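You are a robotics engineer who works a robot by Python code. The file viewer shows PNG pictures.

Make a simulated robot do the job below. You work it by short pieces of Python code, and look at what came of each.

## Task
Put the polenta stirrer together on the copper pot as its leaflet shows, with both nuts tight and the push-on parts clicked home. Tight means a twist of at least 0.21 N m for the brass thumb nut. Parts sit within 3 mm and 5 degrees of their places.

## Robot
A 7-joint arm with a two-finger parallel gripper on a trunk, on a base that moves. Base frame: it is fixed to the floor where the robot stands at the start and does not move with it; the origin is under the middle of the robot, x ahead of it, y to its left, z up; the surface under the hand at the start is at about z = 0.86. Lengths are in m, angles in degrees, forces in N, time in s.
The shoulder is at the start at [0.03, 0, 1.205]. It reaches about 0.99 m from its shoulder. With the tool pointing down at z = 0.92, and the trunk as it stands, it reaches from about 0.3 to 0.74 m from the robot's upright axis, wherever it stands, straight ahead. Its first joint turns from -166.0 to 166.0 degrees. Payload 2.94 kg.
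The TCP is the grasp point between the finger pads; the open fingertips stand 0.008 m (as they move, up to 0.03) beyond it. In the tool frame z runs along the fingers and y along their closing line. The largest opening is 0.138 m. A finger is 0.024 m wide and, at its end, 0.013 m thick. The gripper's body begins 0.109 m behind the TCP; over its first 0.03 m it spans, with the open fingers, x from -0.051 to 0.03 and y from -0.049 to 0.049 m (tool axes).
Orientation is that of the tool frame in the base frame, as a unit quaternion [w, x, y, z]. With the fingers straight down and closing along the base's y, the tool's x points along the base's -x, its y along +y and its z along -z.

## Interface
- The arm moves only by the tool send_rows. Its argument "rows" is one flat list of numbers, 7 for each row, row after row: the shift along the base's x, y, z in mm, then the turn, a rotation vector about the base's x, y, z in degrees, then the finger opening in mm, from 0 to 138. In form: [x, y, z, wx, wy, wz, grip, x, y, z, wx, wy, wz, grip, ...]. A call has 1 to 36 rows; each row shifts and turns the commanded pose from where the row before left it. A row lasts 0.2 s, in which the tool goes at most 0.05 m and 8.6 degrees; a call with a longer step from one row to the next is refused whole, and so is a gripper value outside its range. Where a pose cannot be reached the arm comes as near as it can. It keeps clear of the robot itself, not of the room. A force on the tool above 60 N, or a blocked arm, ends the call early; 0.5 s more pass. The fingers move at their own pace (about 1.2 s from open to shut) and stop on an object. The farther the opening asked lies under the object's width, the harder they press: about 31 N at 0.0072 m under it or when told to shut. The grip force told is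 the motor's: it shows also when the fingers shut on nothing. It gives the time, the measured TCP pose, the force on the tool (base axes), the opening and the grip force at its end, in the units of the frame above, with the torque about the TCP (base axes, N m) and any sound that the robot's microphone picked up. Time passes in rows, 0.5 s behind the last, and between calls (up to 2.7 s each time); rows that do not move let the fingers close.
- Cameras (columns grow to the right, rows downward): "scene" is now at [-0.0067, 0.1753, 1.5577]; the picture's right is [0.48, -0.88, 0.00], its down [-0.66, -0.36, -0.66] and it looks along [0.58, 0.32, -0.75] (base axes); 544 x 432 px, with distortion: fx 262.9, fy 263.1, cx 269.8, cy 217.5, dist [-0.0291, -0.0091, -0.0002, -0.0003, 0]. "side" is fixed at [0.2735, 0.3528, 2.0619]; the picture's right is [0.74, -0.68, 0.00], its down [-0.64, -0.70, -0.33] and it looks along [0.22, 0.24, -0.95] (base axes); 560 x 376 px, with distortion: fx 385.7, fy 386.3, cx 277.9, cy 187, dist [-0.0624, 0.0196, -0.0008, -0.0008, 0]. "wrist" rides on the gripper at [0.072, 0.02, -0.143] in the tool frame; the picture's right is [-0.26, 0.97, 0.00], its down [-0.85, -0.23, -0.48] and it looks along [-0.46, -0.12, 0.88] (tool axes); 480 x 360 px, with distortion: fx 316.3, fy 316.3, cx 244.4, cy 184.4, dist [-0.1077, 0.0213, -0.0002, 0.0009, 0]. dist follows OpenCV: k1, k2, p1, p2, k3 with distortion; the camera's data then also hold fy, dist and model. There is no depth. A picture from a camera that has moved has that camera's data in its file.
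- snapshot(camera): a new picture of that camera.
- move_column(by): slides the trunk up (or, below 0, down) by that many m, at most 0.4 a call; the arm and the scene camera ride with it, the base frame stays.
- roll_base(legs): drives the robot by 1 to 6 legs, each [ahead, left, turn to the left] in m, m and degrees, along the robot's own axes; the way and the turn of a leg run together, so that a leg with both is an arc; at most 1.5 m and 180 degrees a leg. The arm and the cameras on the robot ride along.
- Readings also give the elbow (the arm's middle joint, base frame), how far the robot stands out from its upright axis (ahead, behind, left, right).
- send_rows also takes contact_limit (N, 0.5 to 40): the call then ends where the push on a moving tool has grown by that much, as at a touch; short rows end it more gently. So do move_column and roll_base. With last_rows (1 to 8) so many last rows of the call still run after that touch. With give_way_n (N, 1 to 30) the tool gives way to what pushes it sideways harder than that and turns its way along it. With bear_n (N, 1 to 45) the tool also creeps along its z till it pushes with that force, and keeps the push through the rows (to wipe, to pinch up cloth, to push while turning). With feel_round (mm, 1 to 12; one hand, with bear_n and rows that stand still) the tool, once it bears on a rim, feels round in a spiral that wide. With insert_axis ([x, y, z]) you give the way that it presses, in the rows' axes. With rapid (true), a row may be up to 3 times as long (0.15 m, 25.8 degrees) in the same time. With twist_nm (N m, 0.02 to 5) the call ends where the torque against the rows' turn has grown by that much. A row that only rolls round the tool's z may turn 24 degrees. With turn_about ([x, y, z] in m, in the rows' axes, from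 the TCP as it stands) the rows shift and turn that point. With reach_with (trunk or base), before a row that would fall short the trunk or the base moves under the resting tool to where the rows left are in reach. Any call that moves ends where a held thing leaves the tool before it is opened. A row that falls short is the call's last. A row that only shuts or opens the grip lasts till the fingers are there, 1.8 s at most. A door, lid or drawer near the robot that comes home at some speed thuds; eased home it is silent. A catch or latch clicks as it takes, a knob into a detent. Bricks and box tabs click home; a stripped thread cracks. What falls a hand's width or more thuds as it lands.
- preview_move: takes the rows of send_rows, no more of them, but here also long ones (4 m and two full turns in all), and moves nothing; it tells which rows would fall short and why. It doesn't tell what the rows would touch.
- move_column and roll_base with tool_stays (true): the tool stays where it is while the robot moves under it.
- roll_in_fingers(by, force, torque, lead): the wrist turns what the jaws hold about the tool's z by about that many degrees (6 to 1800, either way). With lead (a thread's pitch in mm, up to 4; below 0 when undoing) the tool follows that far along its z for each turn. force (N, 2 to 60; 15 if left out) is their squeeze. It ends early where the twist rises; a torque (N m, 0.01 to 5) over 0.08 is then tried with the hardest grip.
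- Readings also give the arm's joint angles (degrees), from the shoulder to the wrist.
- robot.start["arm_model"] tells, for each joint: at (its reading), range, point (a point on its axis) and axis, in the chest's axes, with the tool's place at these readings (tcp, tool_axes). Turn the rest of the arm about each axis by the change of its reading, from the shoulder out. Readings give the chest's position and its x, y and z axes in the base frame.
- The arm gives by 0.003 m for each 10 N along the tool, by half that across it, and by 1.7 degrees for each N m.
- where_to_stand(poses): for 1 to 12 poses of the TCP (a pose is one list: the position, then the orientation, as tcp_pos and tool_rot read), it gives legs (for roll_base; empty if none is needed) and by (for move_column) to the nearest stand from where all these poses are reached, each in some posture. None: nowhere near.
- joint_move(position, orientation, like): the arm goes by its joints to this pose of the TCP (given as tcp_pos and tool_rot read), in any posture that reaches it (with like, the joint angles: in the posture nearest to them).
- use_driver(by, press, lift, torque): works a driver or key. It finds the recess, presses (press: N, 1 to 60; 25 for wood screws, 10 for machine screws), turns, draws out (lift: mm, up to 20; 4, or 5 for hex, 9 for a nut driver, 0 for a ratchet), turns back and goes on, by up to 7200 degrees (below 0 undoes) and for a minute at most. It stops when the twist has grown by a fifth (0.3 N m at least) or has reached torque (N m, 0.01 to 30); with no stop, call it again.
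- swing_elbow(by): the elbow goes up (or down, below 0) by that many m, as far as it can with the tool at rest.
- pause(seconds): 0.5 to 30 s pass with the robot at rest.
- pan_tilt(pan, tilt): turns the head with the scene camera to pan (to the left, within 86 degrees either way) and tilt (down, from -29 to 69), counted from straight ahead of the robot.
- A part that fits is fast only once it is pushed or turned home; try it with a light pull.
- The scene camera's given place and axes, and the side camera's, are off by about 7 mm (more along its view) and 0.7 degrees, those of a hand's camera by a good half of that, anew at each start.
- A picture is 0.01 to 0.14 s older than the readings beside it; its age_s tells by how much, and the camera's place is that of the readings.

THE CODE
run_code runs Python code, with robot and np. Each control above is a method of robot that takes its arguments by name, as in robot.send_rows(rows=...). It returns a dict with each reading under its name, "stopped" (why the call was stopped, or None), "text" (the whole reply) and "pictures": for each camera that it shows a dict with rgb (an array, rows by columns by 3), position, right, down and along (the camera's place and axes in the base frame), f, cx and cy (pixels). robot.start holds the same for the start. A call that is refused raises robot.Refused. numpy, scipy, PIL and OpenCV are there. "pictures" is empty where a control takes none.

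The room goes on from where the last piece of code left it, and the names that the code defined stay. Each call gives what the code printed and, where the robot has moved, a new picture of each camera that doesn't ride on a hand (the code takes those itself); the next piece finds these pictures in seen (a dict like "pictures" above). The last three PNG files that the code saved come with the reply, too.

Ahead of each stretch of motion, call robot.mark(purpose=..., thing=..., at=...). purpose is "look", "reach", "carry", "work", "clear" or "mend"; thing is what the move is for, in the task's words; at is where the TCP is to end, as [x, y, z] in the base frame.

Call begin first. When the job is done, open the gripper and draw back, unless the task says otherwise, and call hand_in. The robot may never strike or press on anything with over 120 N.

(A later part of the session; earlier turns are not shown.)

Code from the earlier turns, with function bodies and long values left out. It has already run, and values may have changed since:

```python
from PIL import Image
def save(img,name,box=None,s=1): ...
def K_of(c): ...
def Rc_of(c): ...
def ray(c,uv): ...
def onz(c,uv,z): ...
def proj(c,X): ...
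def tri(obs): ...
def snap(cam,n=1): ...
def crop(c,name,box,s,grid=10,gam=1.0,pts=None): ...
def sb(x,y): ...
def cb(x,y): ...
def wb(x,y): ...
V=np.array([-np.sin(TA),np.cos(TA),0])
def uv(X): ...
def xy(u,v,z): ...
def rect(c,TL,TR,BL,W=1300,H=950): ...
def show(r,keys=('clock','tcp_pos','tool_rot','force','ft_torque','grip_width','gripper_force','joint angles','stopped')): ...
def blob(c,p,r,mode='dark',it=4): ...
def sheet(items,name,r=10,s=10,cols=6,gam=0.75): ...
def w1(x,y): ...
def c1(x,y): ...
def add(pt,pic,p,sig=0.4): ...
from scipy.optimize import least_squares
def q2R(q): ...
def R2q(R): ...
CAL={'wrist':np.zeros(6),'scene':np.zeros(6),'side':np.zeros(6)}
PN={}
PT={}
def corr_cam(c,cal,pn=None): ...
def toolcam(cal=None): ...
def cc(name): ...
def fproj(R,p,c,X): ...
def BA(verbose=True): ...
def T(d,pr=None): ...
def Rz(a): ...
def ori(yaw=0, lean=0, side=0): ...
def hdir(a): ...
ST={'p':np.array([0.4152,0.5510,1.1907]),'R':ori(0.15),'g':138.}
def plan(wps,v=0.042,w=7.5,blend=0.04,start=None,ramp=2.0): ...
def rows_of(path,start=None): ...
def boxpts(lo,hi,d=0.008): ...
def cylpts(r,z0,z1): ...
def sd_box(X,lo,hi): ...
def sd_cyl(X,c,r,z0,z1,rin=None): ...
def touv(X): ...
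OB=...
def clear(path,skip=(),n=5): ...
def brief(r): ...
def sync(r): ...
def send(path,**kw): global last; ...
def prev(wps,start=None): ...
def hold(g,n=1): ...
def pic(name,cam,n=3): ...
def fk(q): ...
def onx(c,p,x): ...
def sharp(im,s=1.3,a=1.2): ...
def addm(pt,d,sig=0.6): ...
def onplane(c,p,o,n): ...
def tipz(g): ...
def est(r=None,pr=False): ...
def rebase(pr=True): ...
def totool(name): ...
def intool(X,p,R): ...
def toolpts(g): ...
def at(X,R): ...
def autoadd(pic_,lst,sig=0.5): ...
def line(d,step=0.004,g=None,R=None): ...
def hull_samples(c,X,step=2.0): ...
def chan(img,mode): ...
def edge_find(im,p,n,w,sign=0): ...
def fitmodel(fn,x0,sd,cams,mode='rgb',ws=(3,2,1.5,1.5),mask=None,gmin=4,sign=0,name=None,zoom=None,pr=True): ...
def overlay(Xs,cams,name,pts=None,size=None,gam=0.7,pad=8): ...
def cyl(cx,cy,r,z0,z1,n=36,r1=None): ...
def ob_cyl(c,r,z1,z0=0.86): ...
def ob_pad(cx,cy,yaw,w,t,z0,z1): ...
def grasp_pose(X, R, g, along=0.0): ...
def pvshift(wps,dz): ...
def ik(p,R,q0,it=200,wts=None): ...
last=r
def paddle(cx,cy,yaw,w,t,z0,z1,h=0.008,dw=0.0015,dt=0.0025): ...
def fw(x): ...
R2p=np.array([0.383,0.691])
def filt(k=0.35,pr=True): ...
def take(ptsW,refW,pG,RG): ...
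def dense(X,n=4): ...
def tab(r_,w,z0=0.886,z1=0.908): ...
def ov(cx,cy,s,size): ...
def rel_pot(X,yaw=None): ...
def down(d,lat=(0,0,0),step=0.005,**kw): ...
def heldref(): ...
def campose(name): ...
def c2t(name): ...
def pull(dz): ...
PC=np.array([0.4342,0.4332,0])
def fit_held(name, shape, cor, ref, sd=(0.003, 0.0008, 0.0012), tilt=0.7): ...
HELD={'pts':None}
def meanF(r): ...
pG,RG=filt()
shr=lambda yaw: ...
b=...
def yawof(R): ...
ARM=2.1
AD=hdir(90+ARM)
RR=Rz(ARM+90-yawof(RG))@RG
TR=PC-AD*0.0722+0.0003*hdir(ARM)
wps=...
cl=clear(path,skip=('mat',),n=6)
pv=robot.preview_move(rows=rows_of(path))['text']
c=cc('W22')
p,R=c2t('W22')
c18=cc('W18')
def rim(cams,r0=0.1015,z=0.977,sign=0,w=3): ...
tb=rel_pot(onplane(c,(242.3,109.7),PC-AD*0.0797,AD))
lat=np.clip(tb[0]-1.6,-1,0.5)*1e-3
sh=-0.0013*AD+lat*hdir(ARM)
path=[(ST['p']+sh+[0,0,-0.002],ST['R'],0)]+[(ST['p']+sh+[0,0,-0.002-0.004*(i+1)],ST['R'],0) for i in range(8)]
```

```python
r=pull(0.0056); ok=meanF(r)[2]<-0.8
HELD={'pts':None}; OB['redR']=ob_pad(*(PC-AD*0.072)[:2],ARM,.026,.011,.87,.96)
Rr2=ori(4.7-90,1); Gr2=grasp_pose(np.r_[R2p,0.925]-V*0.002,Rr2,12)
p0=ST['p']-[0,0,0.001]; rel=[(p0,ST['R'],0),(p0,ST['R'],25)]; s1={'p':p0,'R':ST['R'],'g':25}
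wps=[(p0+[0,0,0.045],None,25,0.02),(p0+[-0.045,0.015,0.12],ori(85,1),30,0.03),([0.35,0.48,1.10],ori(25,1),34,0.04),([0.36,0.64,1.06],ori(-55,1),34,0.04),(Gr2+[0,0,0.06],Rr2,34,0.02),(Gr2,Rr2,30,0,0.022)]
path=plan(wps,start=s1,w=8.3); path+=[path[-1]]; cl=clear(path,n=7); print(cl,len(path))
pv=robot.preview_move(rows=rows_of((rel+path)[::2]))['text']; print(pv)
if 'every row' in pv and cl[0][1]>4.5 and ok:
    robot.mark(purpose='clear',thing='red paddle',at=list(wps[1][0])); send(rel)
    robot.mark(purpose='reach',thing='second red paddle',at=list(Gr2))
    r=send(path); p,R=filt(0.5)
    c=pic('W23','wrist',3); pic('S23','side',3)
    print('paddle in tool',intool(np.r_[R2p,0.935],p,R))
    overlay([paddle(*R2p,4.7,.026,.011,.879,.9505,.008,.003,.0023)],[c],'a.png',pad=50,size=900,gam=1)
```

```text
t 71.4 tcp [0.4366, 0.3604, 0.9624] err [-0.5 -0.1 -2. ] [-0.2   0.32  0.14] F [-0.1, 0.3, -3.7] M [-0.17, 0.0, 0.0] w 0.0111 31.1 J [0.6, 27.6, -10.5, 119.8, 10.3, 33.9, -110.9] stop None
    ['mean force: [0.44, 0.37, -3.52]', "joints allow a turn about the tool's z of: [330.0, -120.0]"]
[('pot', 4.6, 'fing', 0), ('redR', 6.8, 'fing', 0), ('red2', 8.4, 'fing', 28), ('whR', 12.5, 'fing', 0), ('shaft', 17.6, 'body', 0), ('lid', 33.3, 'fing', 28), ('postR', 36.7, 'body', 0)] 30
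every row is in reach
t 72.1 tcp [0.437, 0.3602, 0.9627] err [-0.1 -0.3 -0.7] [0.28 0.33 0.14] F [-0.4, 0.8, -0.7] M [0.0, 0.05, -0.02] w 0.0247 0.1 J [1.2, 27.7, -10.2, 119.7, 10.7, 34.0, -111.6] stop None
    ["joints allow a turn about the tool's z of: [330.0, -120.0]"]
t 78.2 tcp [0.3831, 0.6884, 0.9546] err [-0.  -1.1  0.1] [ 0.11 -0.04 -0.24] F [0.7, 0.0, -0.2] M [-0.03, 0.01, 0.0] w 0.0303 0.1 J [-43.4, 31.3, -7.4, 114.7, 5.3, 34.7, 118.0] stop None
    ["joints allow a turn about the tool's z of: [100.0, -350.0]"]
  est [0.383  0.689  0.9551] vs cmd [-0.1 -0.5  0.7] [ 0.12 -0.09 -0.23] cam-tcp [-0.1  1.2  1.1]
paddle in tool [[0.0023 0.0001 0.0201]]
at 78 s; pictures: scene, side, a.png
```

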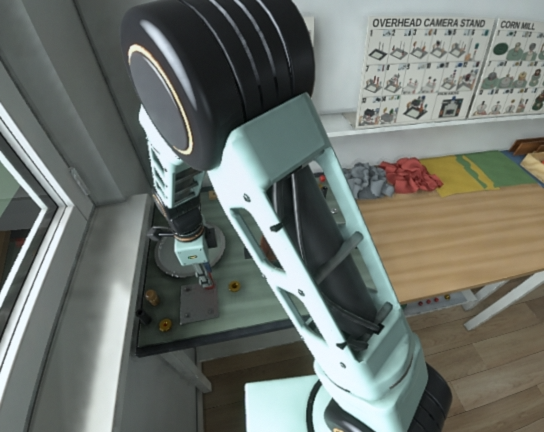

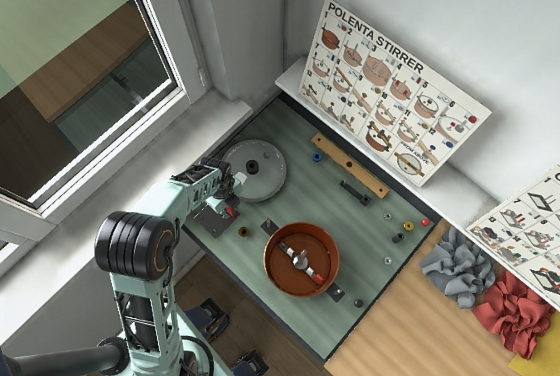

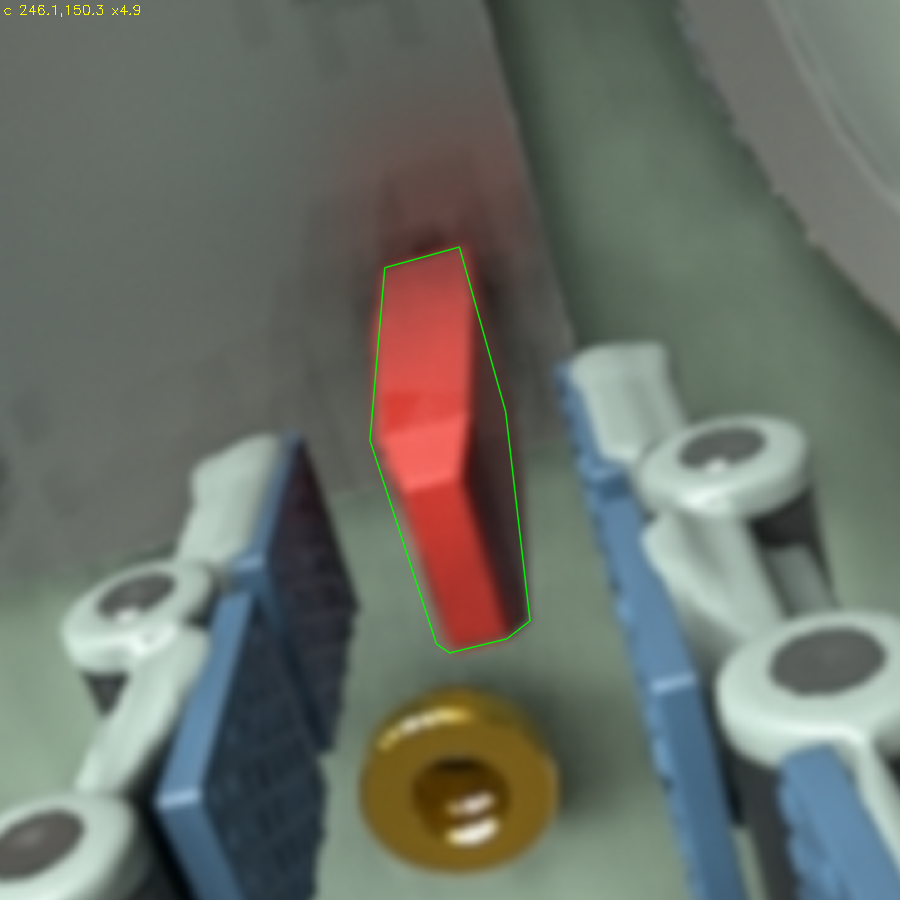

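```python
r=send(hold(0,1)); pG,RG=filt(); c=pic('W24','wrist',3)
take(dense(paddle(*R2p,4.7,.026,.011,.879,.9505)),np.r_[R2p,0.879],pG,RG); print(HELD['ref'],yawof(RG))
del OB['red2']
s=cc('S23'); b=crop(s,None,(265,215,345,305),8,gam=0.7,pts=proj(s,[PC+AD*t+hdir(ARM)*w+[0,0,0.888] for t in np.linspace(-.085,.085,12) for w in(-.008,.008)]))
RL=Rz(ARM-90-yawof(RG))@RG; TL=PC+AD*0.0727-0.0003*hdir(ARM)
wps=[(pG+[0,0,0.03],None,0,0.01,0.018),(pG+[-0.005,-0.02,0.11],None,0,0.04),(at([0.375,0.545,1.012],RL),RL,0,0.04),(at(TL+[-0.006,-0.003,1.005],RL),RL,0,0.025),(at(TL+[0,0,0.917],RL),RL,0,0,0.026)]
path=plan(wps); path+=[path[-1]]; cl=clear(path,skip=('mat',),n=6); print(cl,len(path)); pv=robot.preview_move(rows=rows_of(path))['text']; print(pv)
if 'every row' in pv and cl[0][1]>7 and last['grip_width']>0.008:
    robot.mark(purpose='carry',thing='second red paddle',at=list(at(TL+[0,0,0.888],RL)))
    r=send(path); filt(0.2); print(rel_pot(heldref()))
    c=pic('W25','wrist',3)
    crop(c,'a.png',(160,0,310,205),6,gam=0.8,grid=10); Image.fromarray(b).save('b.png')
```

```text
t 79.0 tcp [0.383, 0.6884, 0.9544] err [-0.1 -0.9 -0.4] [ 0.05  0.01 -0.12] F [-0.7, 0.7, 0.3] M [0.01, 0.02, -0.06] w 0.0113 31.3 J [-43.4, 31.3, -7.4, 114.7, 5.3, 34.7, 118.0] stop None
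    ['mean force: [0.23, 0.39, 0.02]', "joints allow a turn about the tool's z of: [100.0, -350.0]"]
  est [0.3829 0.689  0.9549] vs cmd [-0.1 -0.3  0.1] [ 0.06 -0.05 -0.11] cam-tcp [-0.1  1.2  1.1]
[0.0032 0.0001 0.0759] -85.53090662241847
[('whL', 8.0, 'held', 11), ('pot', 13.1, 'held', 13), ('shaft', 18.0, 'body', 13), ('postL', 31.0, 'fing', 7), ('lid', 39.6, 'held', 0), ('bush', 42.7, 'held', 0)] 15
every row is in reach
t 82.3 tcp [0.4297, 0.5026, 0.992] err [-1.4 -1.2 -0.9] [-0.25 -0.05  0.17] F [-0.5, -0.3, -0.5] M [-0.02, 0.0, 0.02] w 0.0113 30.5 J [-25.3, 23.7, -15.6, 120.6, 8.3, 37.0, 91.8] stop None
    ["joints allow a turn about the tool's z of: [130.0, -330.0]"]
  est [0.4298 0.5029 0.9918] vs cmd [-1.3 -0.9 -1.1] [-0.25  0.03  0.09] cam-tcp [ 0.2  0.7 -0.4]
[ -1.7  71.5 915.9]
at 82 s; pictures: scene, side, a.png, b.png
```

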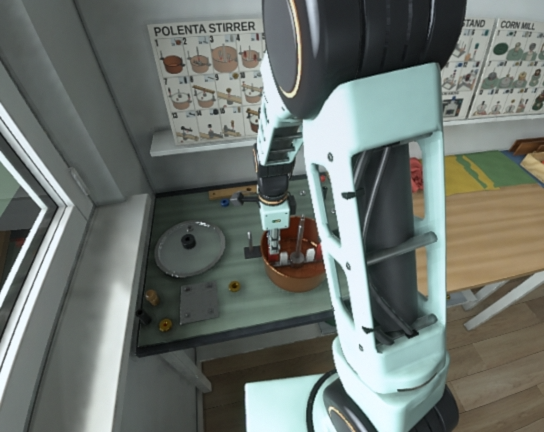

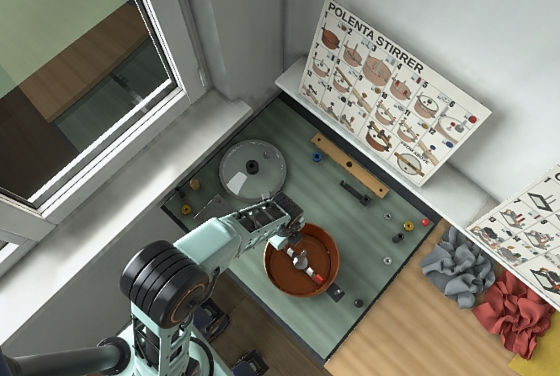

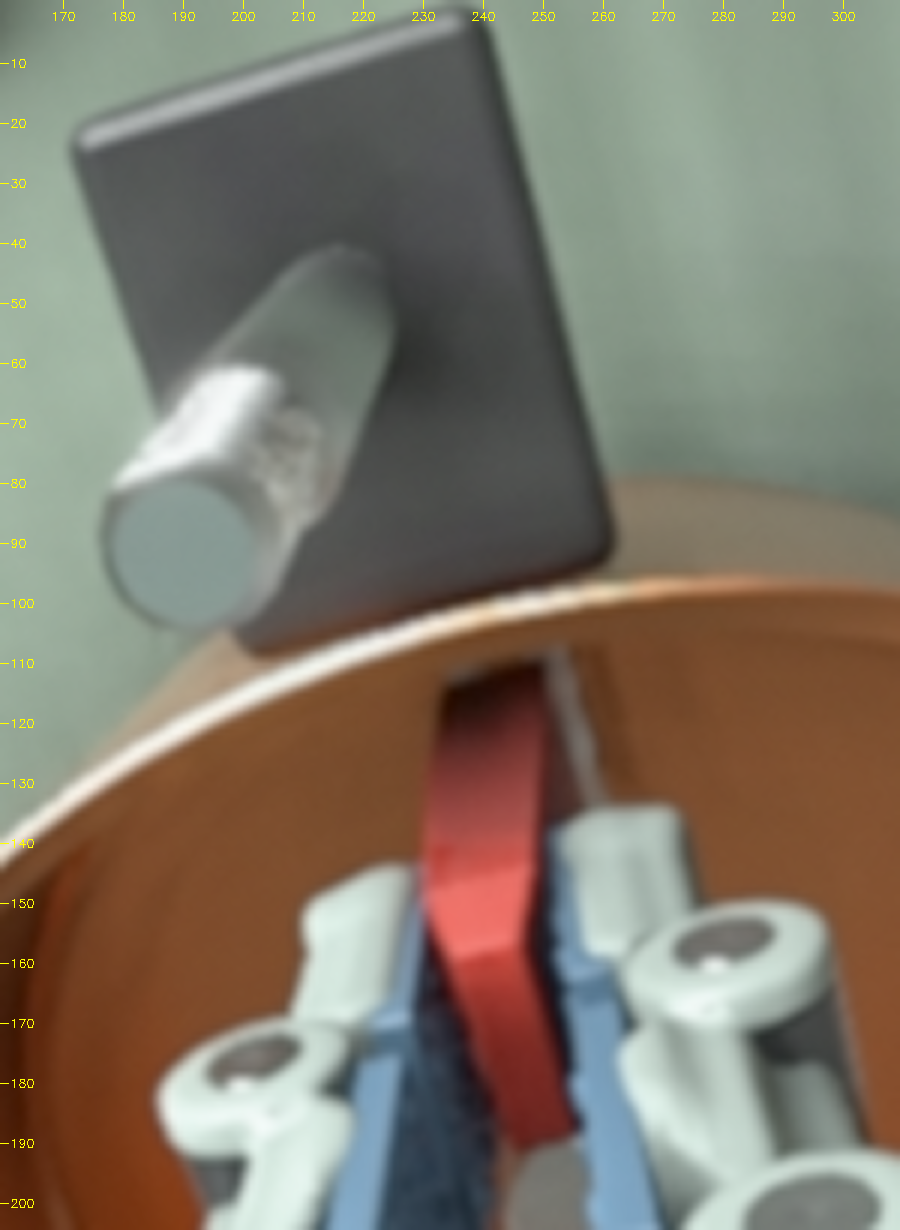

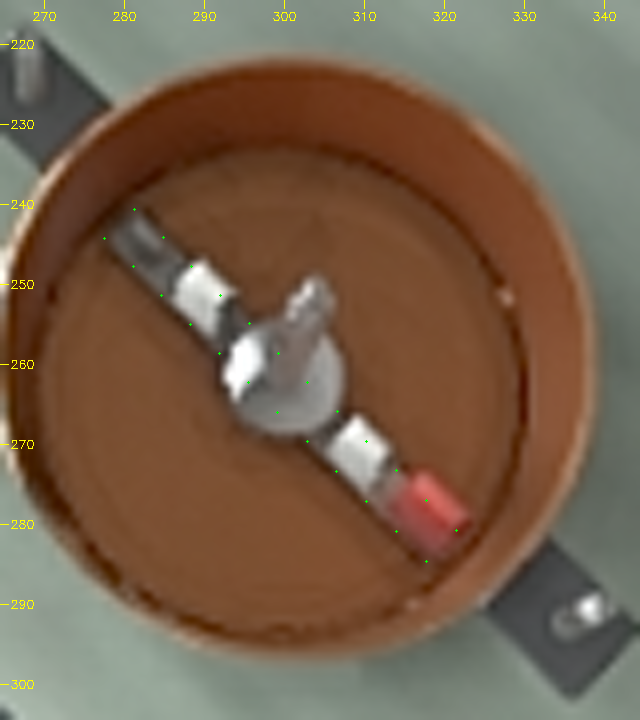

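```python
robot.mark(purpose='work',thing='second red paddle',at=list(at(TL+[0,0,0.888],RL)))
r=down(0.034,lat=-0.0002*AD,step=0.004,contact_limit=15); print(rel_pot(heldref()))
if 'snap' in r['text'] and not r['stopped']:
    r=pull((r['tcp_pos'][2]-ST['p'][2])+0.0012)
```

```text
t 84.4 tcp [0.4314, 0.5032, 0.9625] err [ 0.6 -0.3  3.8] [-0.12  0.19  0.15] F [-0.6, -1.7, 12.0] M [-0.13, 0.14, 0.0] w 0.0113 30.9 J [-23.8, 27.8, -14.2, 120.7, 10.2, 33.0, 90.1] stop None
    ["joints allow a turn about the tool's z of: [130.0, -330.0]", 'heard: snap']
[ -0.2  72.  887. ]
t 85.1 tcp [0.4314, 0.5031, 0.9626] err [ 0.6 -0.4 -1.1] [-0.04  0.11  0.15] F [0.0, -1.5, 0.6] M [-0.05, 0.07, 0.03] w 0.0113 30.7 J [-23.8, 27.5, -14.2, 120.9, 10.2, 33.0, 90.0] stop None
    ['mean force: [-0.13, -0.91, 0.64]', "joints allow a turn about the tool's z of: [130.0, -330.0]"]
at 85 s; pictures: scene, side
```

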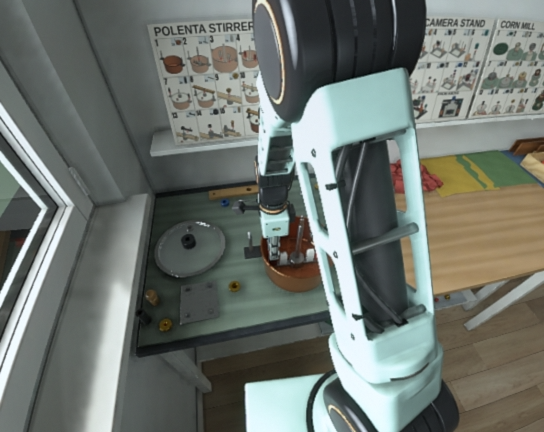

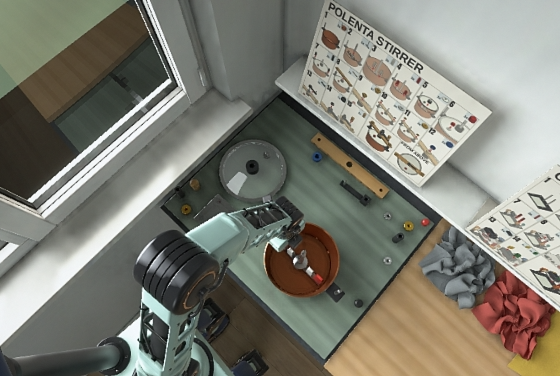

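```python
r=pull(0.0013)
cams=[cc(k) for k in('C6','S0','C2','C0','S6')]
xk=fitmodel(lambda x:[cyl(x[0],x[1],x[2],x[3],x[4])],[0.527,0.7564,0.018,0.892,0.922],[.002,.002,.003,.004,.003],cams[:4],'gray',ws=(2,1.5,1.2),sign=1,name='a.png')
xl=fitmodel(lambda x:[cyl(x[0],x[1],x[2],x[3],x[3]+0.002,72)],[0.527,0.7564,0.107,0.885],[.002,.002,.004,.006],[cc(k) for k in('C6','S0','C2','W1')],'rgb',ws=(2,1.5,1.2),gmin=3,name='b.png')
a=crop(cc('S0'),None,(240,140,280,180),14,gam=0.8); b=crop(cc('C6'),None,(155,175,195,215),14,gam=0.8); Image.fromarray(np.hstack([a,b])).save('c.png')
```

```text
t 85.8 tcp [0.4313, 0.5034, 0.963] err [ 0.5 -0.1 -2. ] [0.04 0.19 0.15] F [-0.5, -1.6, -4.4] M [0.08, 0.0, 0.03] w 0.0113 31.1 J [-23.7, 27.4, -14.1, 121.0, 10.4, 33.0, 89.9] stop None
    ['mean force: [-0.12, -2.0, -4.23]', "joints allow a turn about the tool's z of: [130.0, -330.0]"]
fit [0.5291, 0.756, 0.0203, 0.8948, 0.9198] n 95 mad px 0.1
fit [0.5295, 0.7566, 0.1099, 0.8825] n 507 mad px 0.19
at 86 s; pictures: scene, side, a.png, b.png, c.png
```

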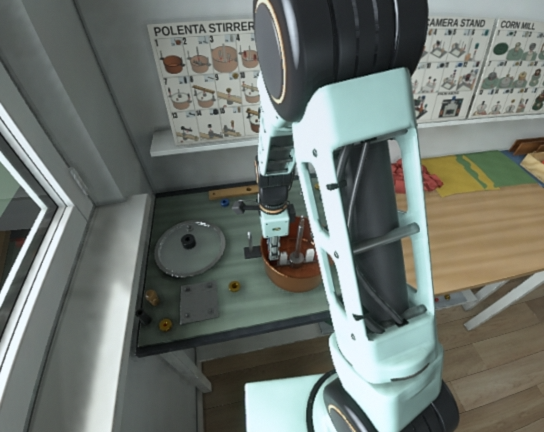

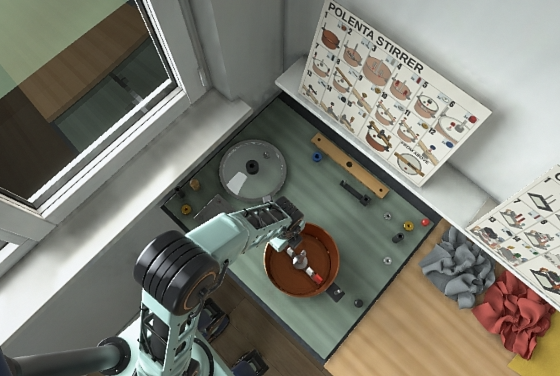

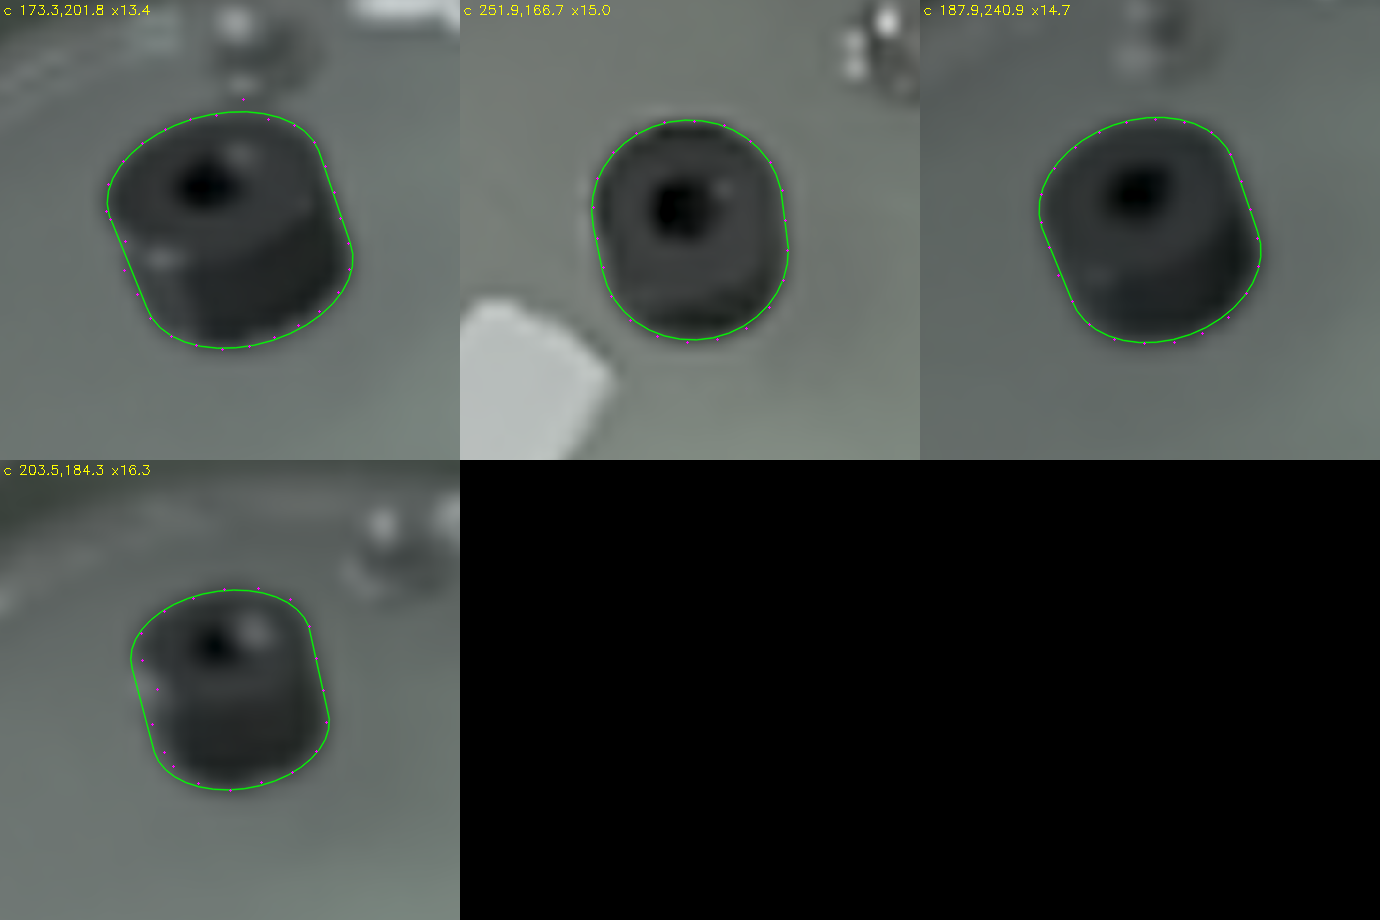

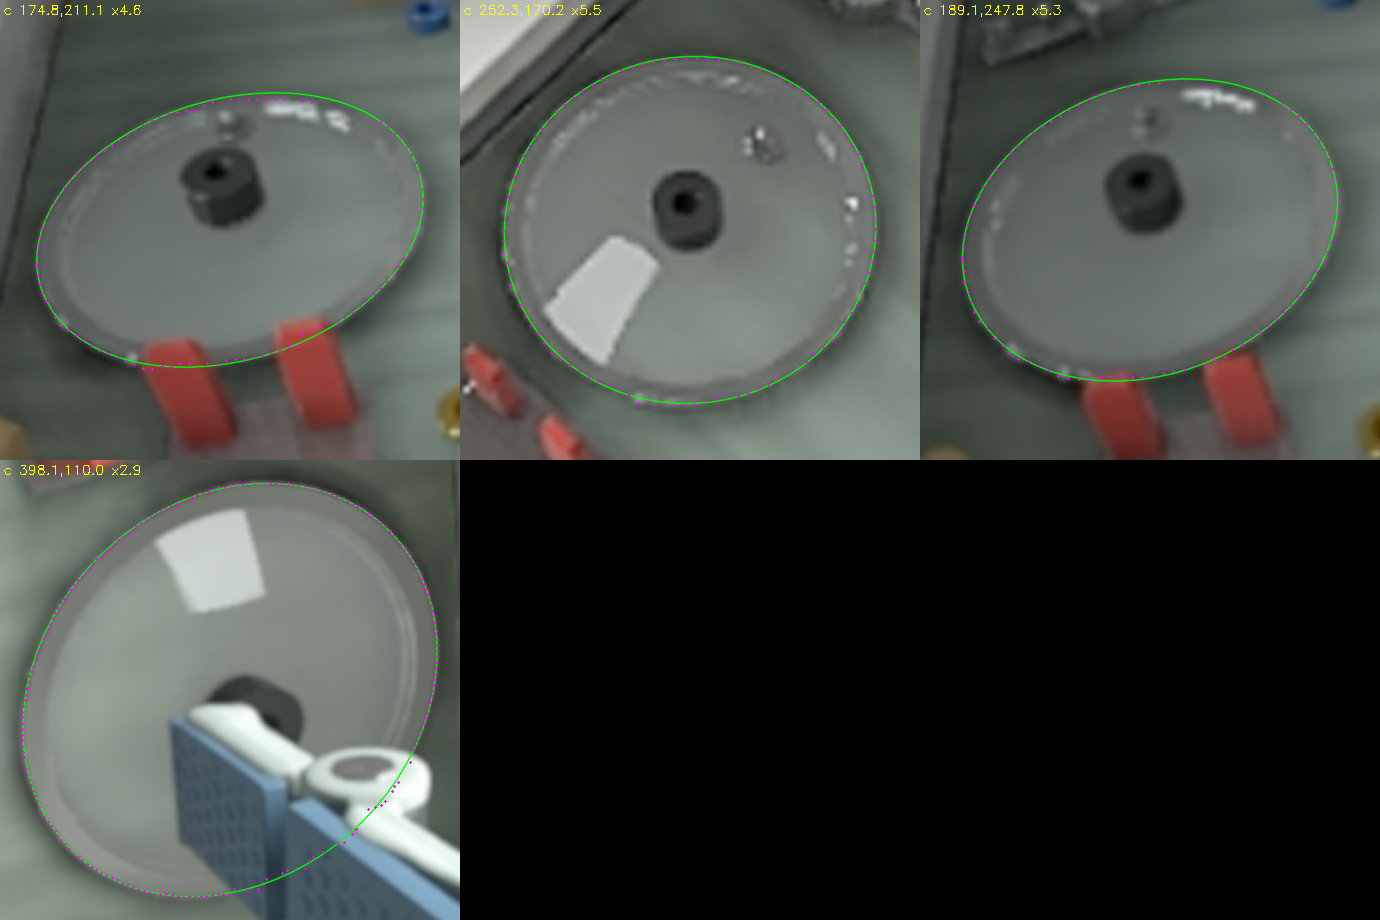

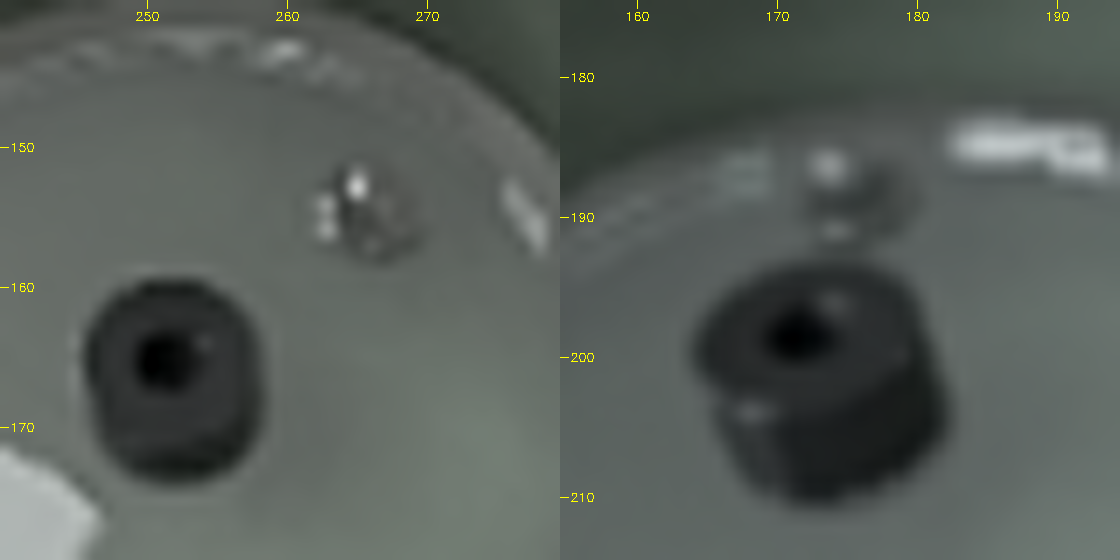

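```python
HELD={'pts':None}; OB['redL']=ob_pad(*(PC+AD*0.072)[:2],ARM,.026,.011,.87,.96)
KN=np.array([0.5293,0.7563,0]); OB['lid']=lambda X:np.minimum(sd_cyl(X,KN,0.111,0.86,0.894),sd_cyl(X,KN,0.0205,0.86,0.921))
Rk=ori(3,0); Gk=grasp_pose(KN+[0,0,0.899],Rk,40)
p0=ST['p']-[0,0,0.0015]; rel=[(p0,ST['R'],0),(p0,ST['R'],25)]; s1={'p':p0,'R':ST['R'],'g':25}
wps=[(p0+[0,0,0.05],None,25,0.02),(p0+[0.03,0.012,0.135],ori(-82,1),32,0.03),([0.50,0.64,1.10],ori(-35,0),55,0.05),(Gk+[0,0,0.10],Rk,64,0.03),(Gk+[0,0,0.045],Rk,64,0,0.025)]
path=plan(wps,start=s1,w=8.3); path+=[path[-1]]; cl=clear(path,n=7); print(cl,len(path))
pv=robot.preview_move(rows=rows_of((rel+path)))['text']; print(pv)
if 'every row' in pv and cl[0][1]>4.0:
    robot.mark(purpose='clear',thing='second red paddle',at=list(wps[1][0])); send(rel)
    robot.mark(purpose='reach',thing='lid',at=list(Gk))
    r=send(path); p,R=filt(0.4)
    c=pic('W26','wrist',3); pic('S26','side',4); pic('C26','scene',4)
    crop(c,'a.png',(0,0,480,360),3,grid=20,gam=0.8,pts=proj(c,np.vstack([cyl(*KN[:2],0.0203,0.895,0.92),cyl(*KN[:2],0.11,0.883,0.885)])))
    crop(cc('S26'),'b.png',(255,210,350,305),10,gam=0.7)
```

```text
[('redL', 6.2, 'fing', 0), ('pot', 6.7, 'fing', 0), ('whL', 9.6, 'fing', 0), ('shaft', 14.8, 'body', 0), ('postL', 17.8, 'fing', 6), ('lid', 27.0, 'fing', 18), ('sill', 37.7, 'fing', 18)] 20
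every row is in reach
t 86.5 tcp [0.431, 0.504, 0.9627] err [ 0.2  0.5 -0.8] [0.04 0.19 0.15] F [0.0, 0.8, -1.3] M [0.02, 0.04, -0.01] w 0.0251 0.1 J [-23.6, 27.5, -14.1, 120.8, 10.4, 33.0, 89.8] stop None
    ["joints allow a turn about the tool's z of: [130.0, -330.0]"]
t 91.1 tcp [0.5299, 0.7551, 0.9716] err [ 0.6 -1.2 -2.4] [-0.11 -0.12  0.09] F [0.1, 0.3, -0.1] M [0.0, 0.0, -0.01] w 0.0639 0.1 J [-30.7, 48.6, 4.7, 76.9, -4.5, 54.7, 33.1] stop None
    ["joints allow a turn about the tool's z of: [170.0, -230.0]"]
  est [0.529  0.7551 0.9721] vs cmd [-0.3 -1.2 -1.9] [-0.17 -0.09  0.08] cam-tcp [-1.8  0.1  1. ]
at 91 s; pictures: scene, side, a.png, b.png
```

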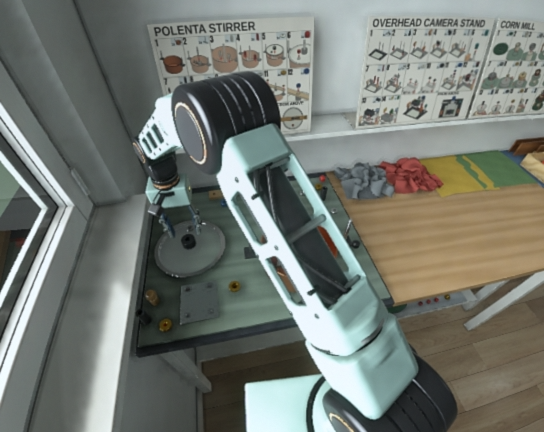

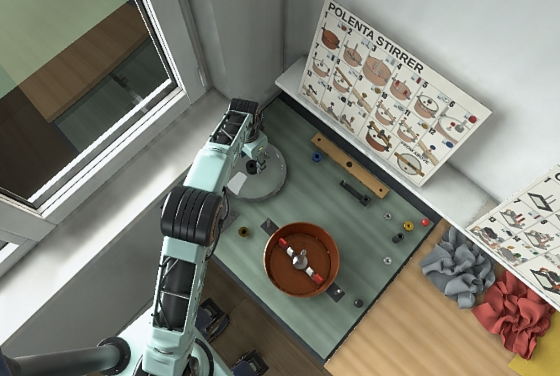

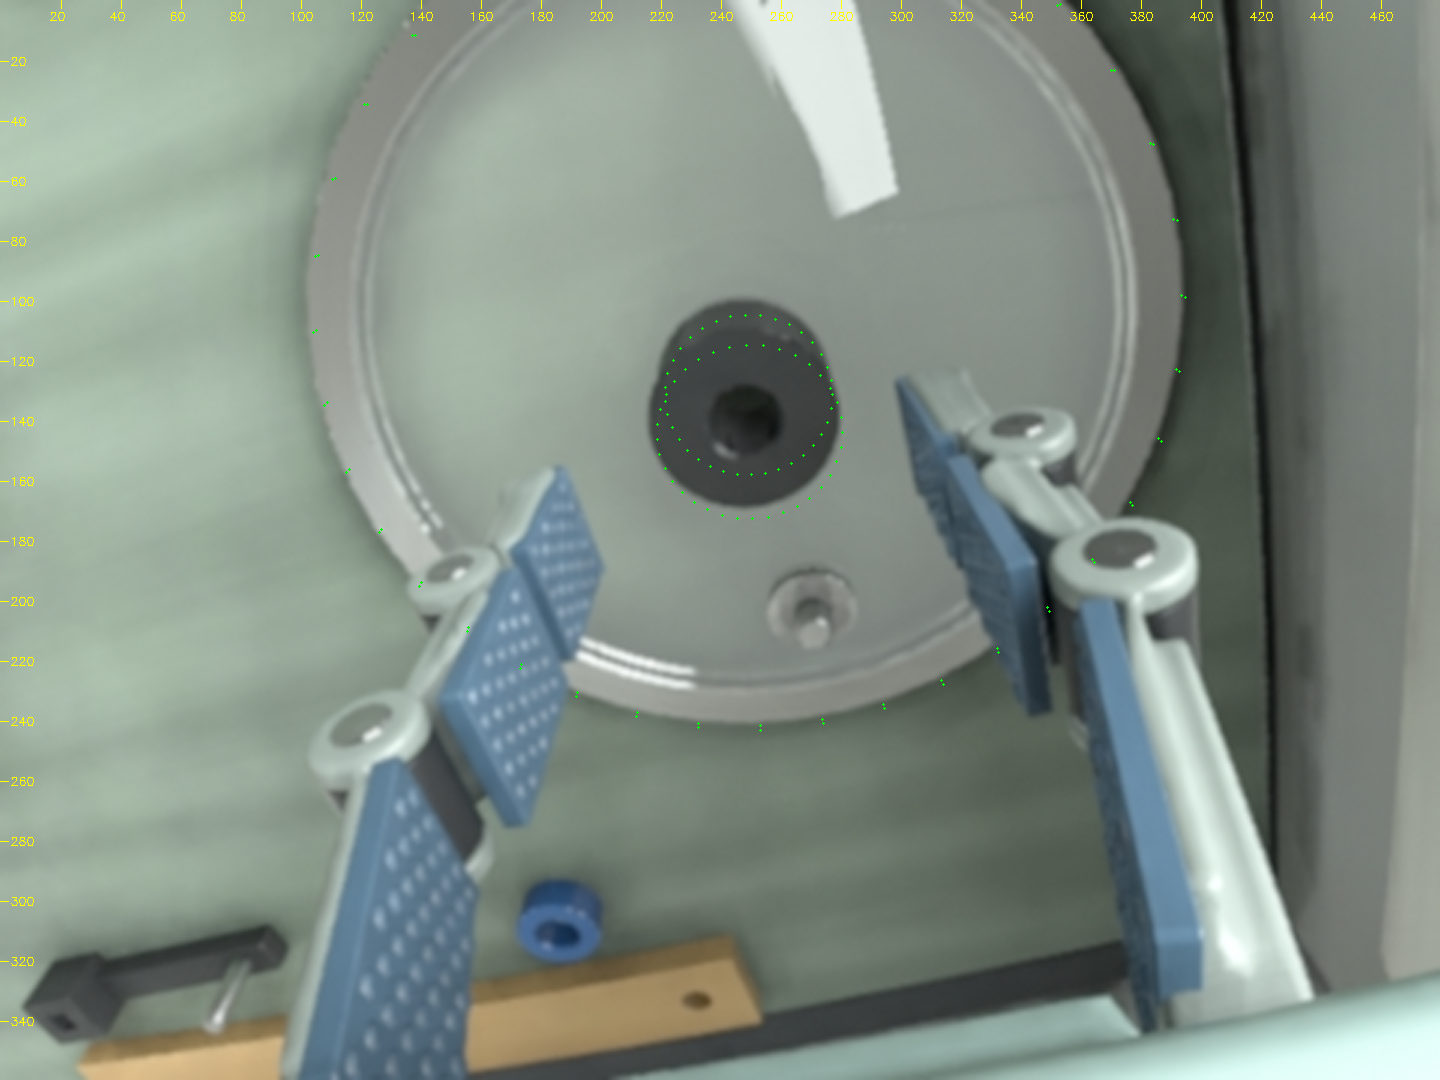

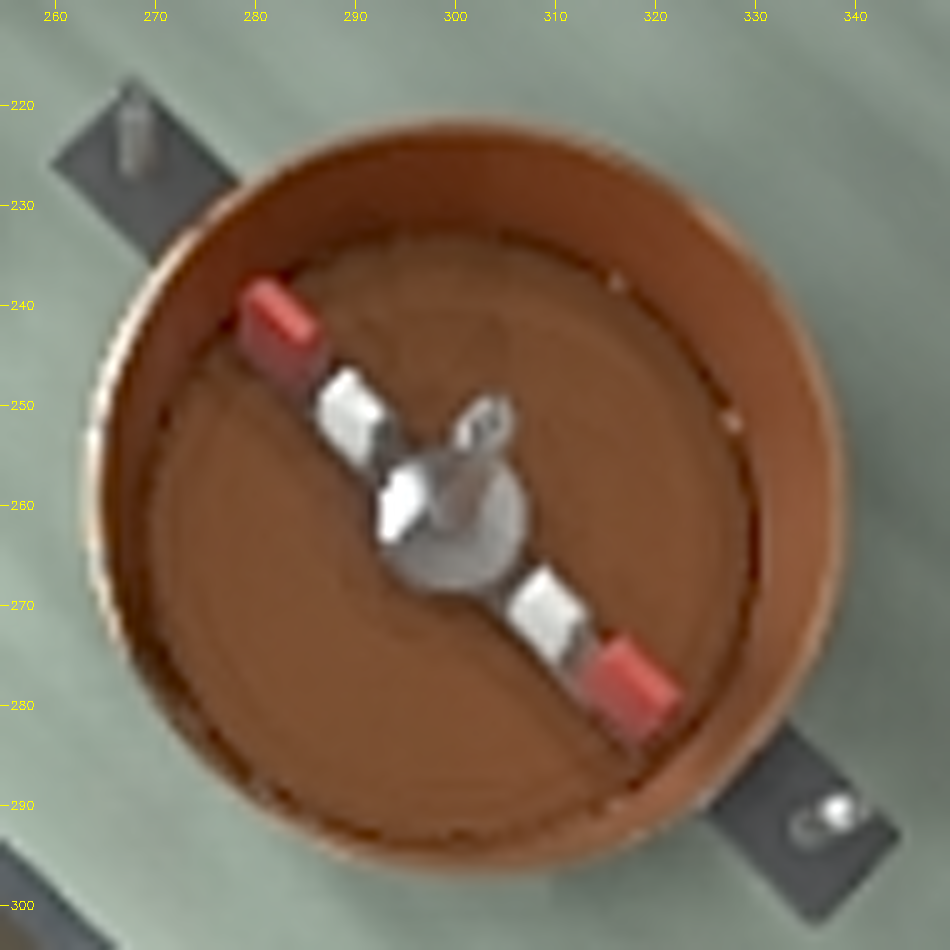

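```python
add('knob','W26',(247.8,139.5),0.6); add('hL','W26',blob(c,(231.5,332.8),7),0.5); add('blue','W26',blob(c,(186,306.5),19,'blue'),0.8)
addm('vent',{'W26':(270.8,210.5),'S0':(265.2,153),'C6':(173.8,186.3),'C2':(188,225.5)},0.7)
add('postR','W22',(192.5,87.0),1.0); add('postL','W25',(190.2,90.8),1.0); add('earRb','W22',(171.3,19.0),1.2); add('earLf','W25',(171.2,22.0),1.2); add('earLb','W25',(240,-0.3),2.0)
BA(False); print({k:np.round(PT[k],4) for k in('knob','vent','postL','postR','pin','hL','blue')},np.round(CAL['wrist'][:3]*1e3,1),np.round(np.degrees(CAL['wrist'][3:]),2),{k:np.round(np.r_[v[:3]*1e3,np.degrees(v[3:])],2) for k,v in PN.items() if k in('W22','W25','W26')})
c=cc('W26')
xk=fitmodel(lambda x:[cyl(x[0],x[1],x[2],x[3],x[4])],[0.527,0.7560,0.0203,0.894,0.921],[.002,.002,.003,.004,.003],[c]+[cc(k) for k in('C6','S0','C2','C0')],'gray',ws=(3,1.5,1.2),sign=1)
xl=fitmodel(lambda x:[cyl(x[0],x[1],x[2],x[3],x[3]+0.001,72)],[0.528,0.756,0.11,0.883],[.002,.002,.004,.006],[c]+[cc(k) for k in('S0','W1')],'rgb',ws=(3,1.5,1.2),gmin=3,name='b.png')
d=PT['vent']-np.r_[xk[:2],0]; print('vent dir',np.degrees(np.arctan2(d[1],d[0])),np.hypot(*d[:2]), 'flange',onz(c,(270.2,201.8),0.895))
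for q in [(236,140),(260.3,140)]: print(onz(c,q,xk[4]))
for q in [(255.5,202),(285,202),(265.3,210),(276.3,210)]: print(onz(c,q,0.895 if q[1]<205 else 0.906))
s=cc('S26'); print('shaft top',onz(s,(303.3,251.3),1.092))
```

```text
{'knob': array([0.5265, 0.7563, 0.9216]), 'vent': array([0.5908, 0.761 , 0.9103]), 'postL': array([0.4289, 0.5649, 1.0522]), 'postR': array([0.4393, 0.3014, 1.0522]), 'pin': array([0.4341, 0.4331, 0.9033]), 'hL': array([0.765 , 0.6875, 0.8852]), 'blue': array([0.7164, 0.6472, 0.8802])} [-1.8 -0.5  0.7] [ 0.01 -0.09  0.27] {'W22': array([-0.77, -0.03, -0.17,  0.  ,  0.01,  0.  ]), 'W25': array([ 0.62,  0.11, -0.26, -0.01, -0.02,  0.  ]), 'W26': array([ 0.84,  0.25,  0.36,  0.01, -0.06,  0.04])}
fit [0.5269, 0.756, 0.0208, 0.8962, 0.9205] n 202 mad px 0.12
fit [0.5278, 0.7561, 0.1097, 0.8847] n 617 mad px 0.3
vent dir 4.4809349971566315 0.06401989077713276 flange [0.5926 0.7612 0.895 ]
[0.5253 0.7488 0.9205]
[0.5287 0.7642 0.9205]
[0.5902 0.7494 0.895 ]
[0.5954 0.773  0.895 ]
[0.5924 0.7565 0.906 ]
[0.5942 0.765  0.906 ]
shaft top [0.4328 0.4326 1.092 ]
at 91 s; pictures: b.png
```

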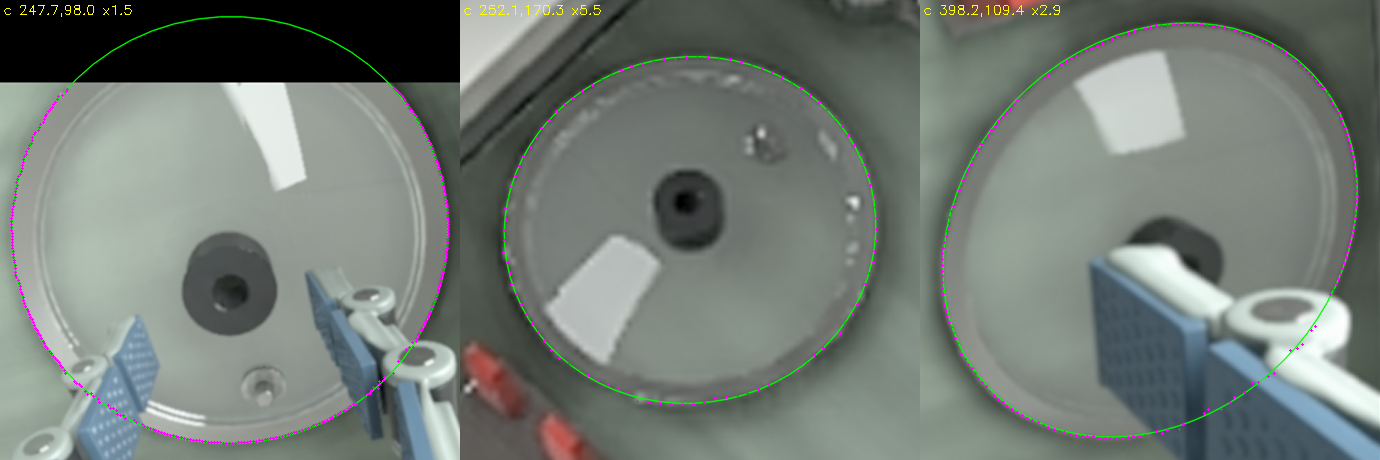

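```python
KN=np.array([0.5271,0.7561,0]); OB['lid']=lambda X:np.minimum(sd_cyl(X,KN,0.111,0.86,0.895),sd_cyl(X,KN,0.0208,0.86,0.921))
OB['sill']=lambda X:sd_box(touv(X),[-1,0.803,0.98],[0.70,1,1.032])
Gk=grasp_pose(KN+[0,0,0.9005],Rk,40)
path=plan([(Gk,Rk,54)],v=0.022); print(clear(path,n=3))
r=send(path); p,R=filt(); print(intool(KN+[0,0,0.91],p,R))
if abs(intool(KN+[0,0,0.91],p,R)[0,1])<0.002:
    r=send(hold(0,1)); pG,RG=filt(); c=pic('W27','wrist',3)
    overlay([cyl(*KN[:2],0.0208,0.896,0.921),cyl(*KN[:2],0.0079,0.9209,0.921)],[c],'a.png',pad=30,size=800)
```

```text
[('lid', 5.9, 'fing', 3), ('mat', 29.9, 'fing', 3), ('sill', 38.7, 'fing', 0)]
t 92.8 tcp [0.5274, 0.7564, 0.9307] err [0.3 0.3 0.2] [ 0.23 -0.11  0.09] F [-0.3, -0.4, -0.3] M [-0.06, 0.02, 0.02] w 0.054 0.1 J [-30.7, 52.1, 4.6, 77.9, -4.5, 49.9, 33.2] stop None
    ["joints allow a turn about the tool's z of: [170.0, -240.0]"]
  est [0.5275 0.7563 0.9303] vs cmd [ 0.4  0.2 -0.2] [ 0.31 -0.14  0.07] cam-tcp [ 0.1 -0.2 -0.7]
[[ 0.0004 -0.0003  0.0203]]
t 94.1 tcp [0.5276, 0.7562, 0.9308] err [0.4 0.  0.4] [0.12 0.05 0.07] F [-0.1, -1.1, 0.0] M [0.19, 0.08, 0.01] w 0.0423 30.8 J [-30.7, 52.0, 4.6, 78.0, -4.5, 49.9, 33.2] stop None
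    ['mean force: [-0.23, -0.1, -0.02]', "joints allow a turn about the tool's z of: [170.0, -240.0]"]
  est [0.5276 0.7559 0.9306] vs cmd [ 0.4 -0.2  0.1] [0.17 0.05 0.09] cam-tcp [ 0.1 -0.6 -0.5]
at 94 s; pictures: scene, side, a.png
```

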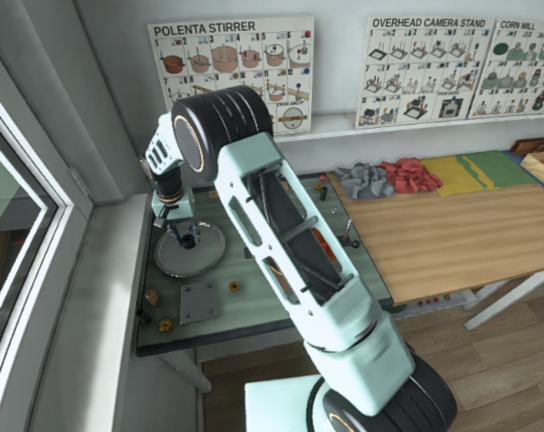

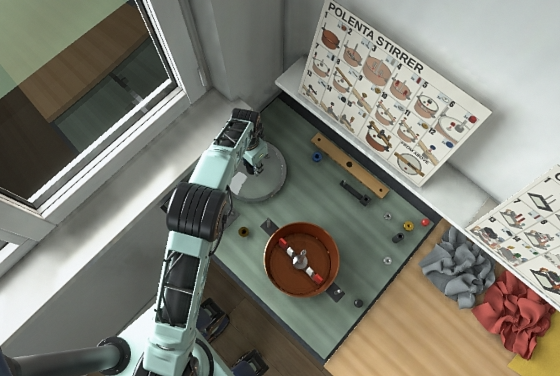

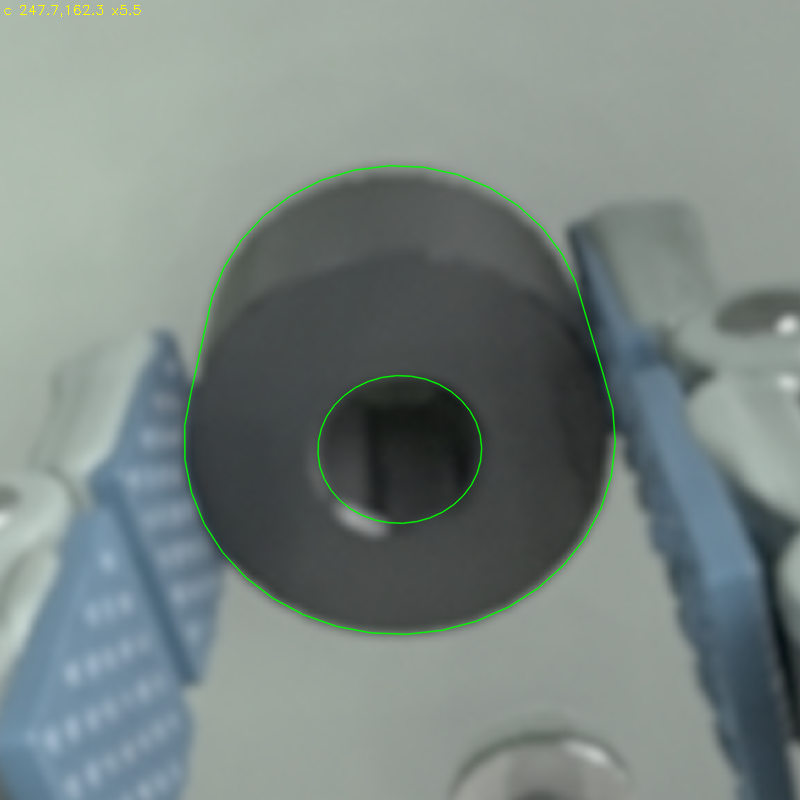

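```python
take(np.vstack([cyl(*KN[:2],rr,0.872,0.885,48) for rr in(0.11,0.1)]+[cyl(*KN[:2],rr,0.886,0.89,36) for rr in(0.08,0.06,0.04,0.02)]),KN+[0,0,0.921],pG,RG); del OB['lid']
RLd=Rz(2.1-4.5)@RG; ST0=np.array([0.4335,0.4330,0])
wps=[(pG+[0,-0.002,0.02],None,0,0.012,0.018),(pG+[0,-0.04,0.07],None,0,0.04),(at([0.51,0.665,1.165],RLd),RLd,0,0.06),(at(ST0+[0.003,0.01,1.165],RLd),RLd,0,0.03),(at(ST0+[0,0,1.137],RLd),RLd,0,0,0.02)]
path=plan(wps,v=0.038,ramp=2.5); path+=[path[-1]]; cl=clear(path,skip=('mat',),n=6); print(cl,len(path)); pv=robot.preview_move(rows=rows_of(path))['text']; print(pv)
if 'every row' in pv and cl[0][1]>8:
    robot.mark(purpose='carry',thing='lid',at=list(at(ST0+[0,0,1.015],RLd)))
    r=send(path); filt(0.3); print(rel_pot(heldref()))
    c=pic('W28','wrist',3); pic('C28','scene',4); pic('S28','side',3)
    p,R=c2t('W28'); k=R@HELD['ref']+p
    crop(c,'a.png',(0,0,480,360),3,grid=20,gam=0.8,pts=proj(c,np.vstack([cyl(*k[:2],0.0208,k[2]-0.025,k[2]),[ST0+[0,0,z] for z in np.arange(0.9,1.093,0.008)]])))
```

```text
[('shaft', 15.6, 'held', 17), ('wall', 26.6, 'held', 0), ('sill', 32.3, 'held', 4), ('postL', 33.5, 'held', 7), ('postR', 39.1, 'held', 17), ('handle', 66.3, 'held', 0)] 19
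every row is in reach
t 98.0 tcp [0.4335, 0.4334, 1.1475] err [-0.5  0.6  0.9] [-0.27 -0.11  0.2 ] F [-0.4, 0.2, -4.0] M [0.01, 0.03, -0.01] w 0.0423 29.9 J [-4.2, 7.2, -3.5, 111.7, 0.7, 60.9, -0.8] stop None
    ["joints allow a turn about the tool's z of: [170.0, -170.0]"]
  est [0.4337 0.4336 1.148 ] vs cmd [-0.3  0.8  1.4] [-0.18 -0.17  0.24] cam-tcp [0.5 0.4 1. ]
[  -1.     0.6 1138.4]
at 98 s; pictures: scene, side, a.png
```

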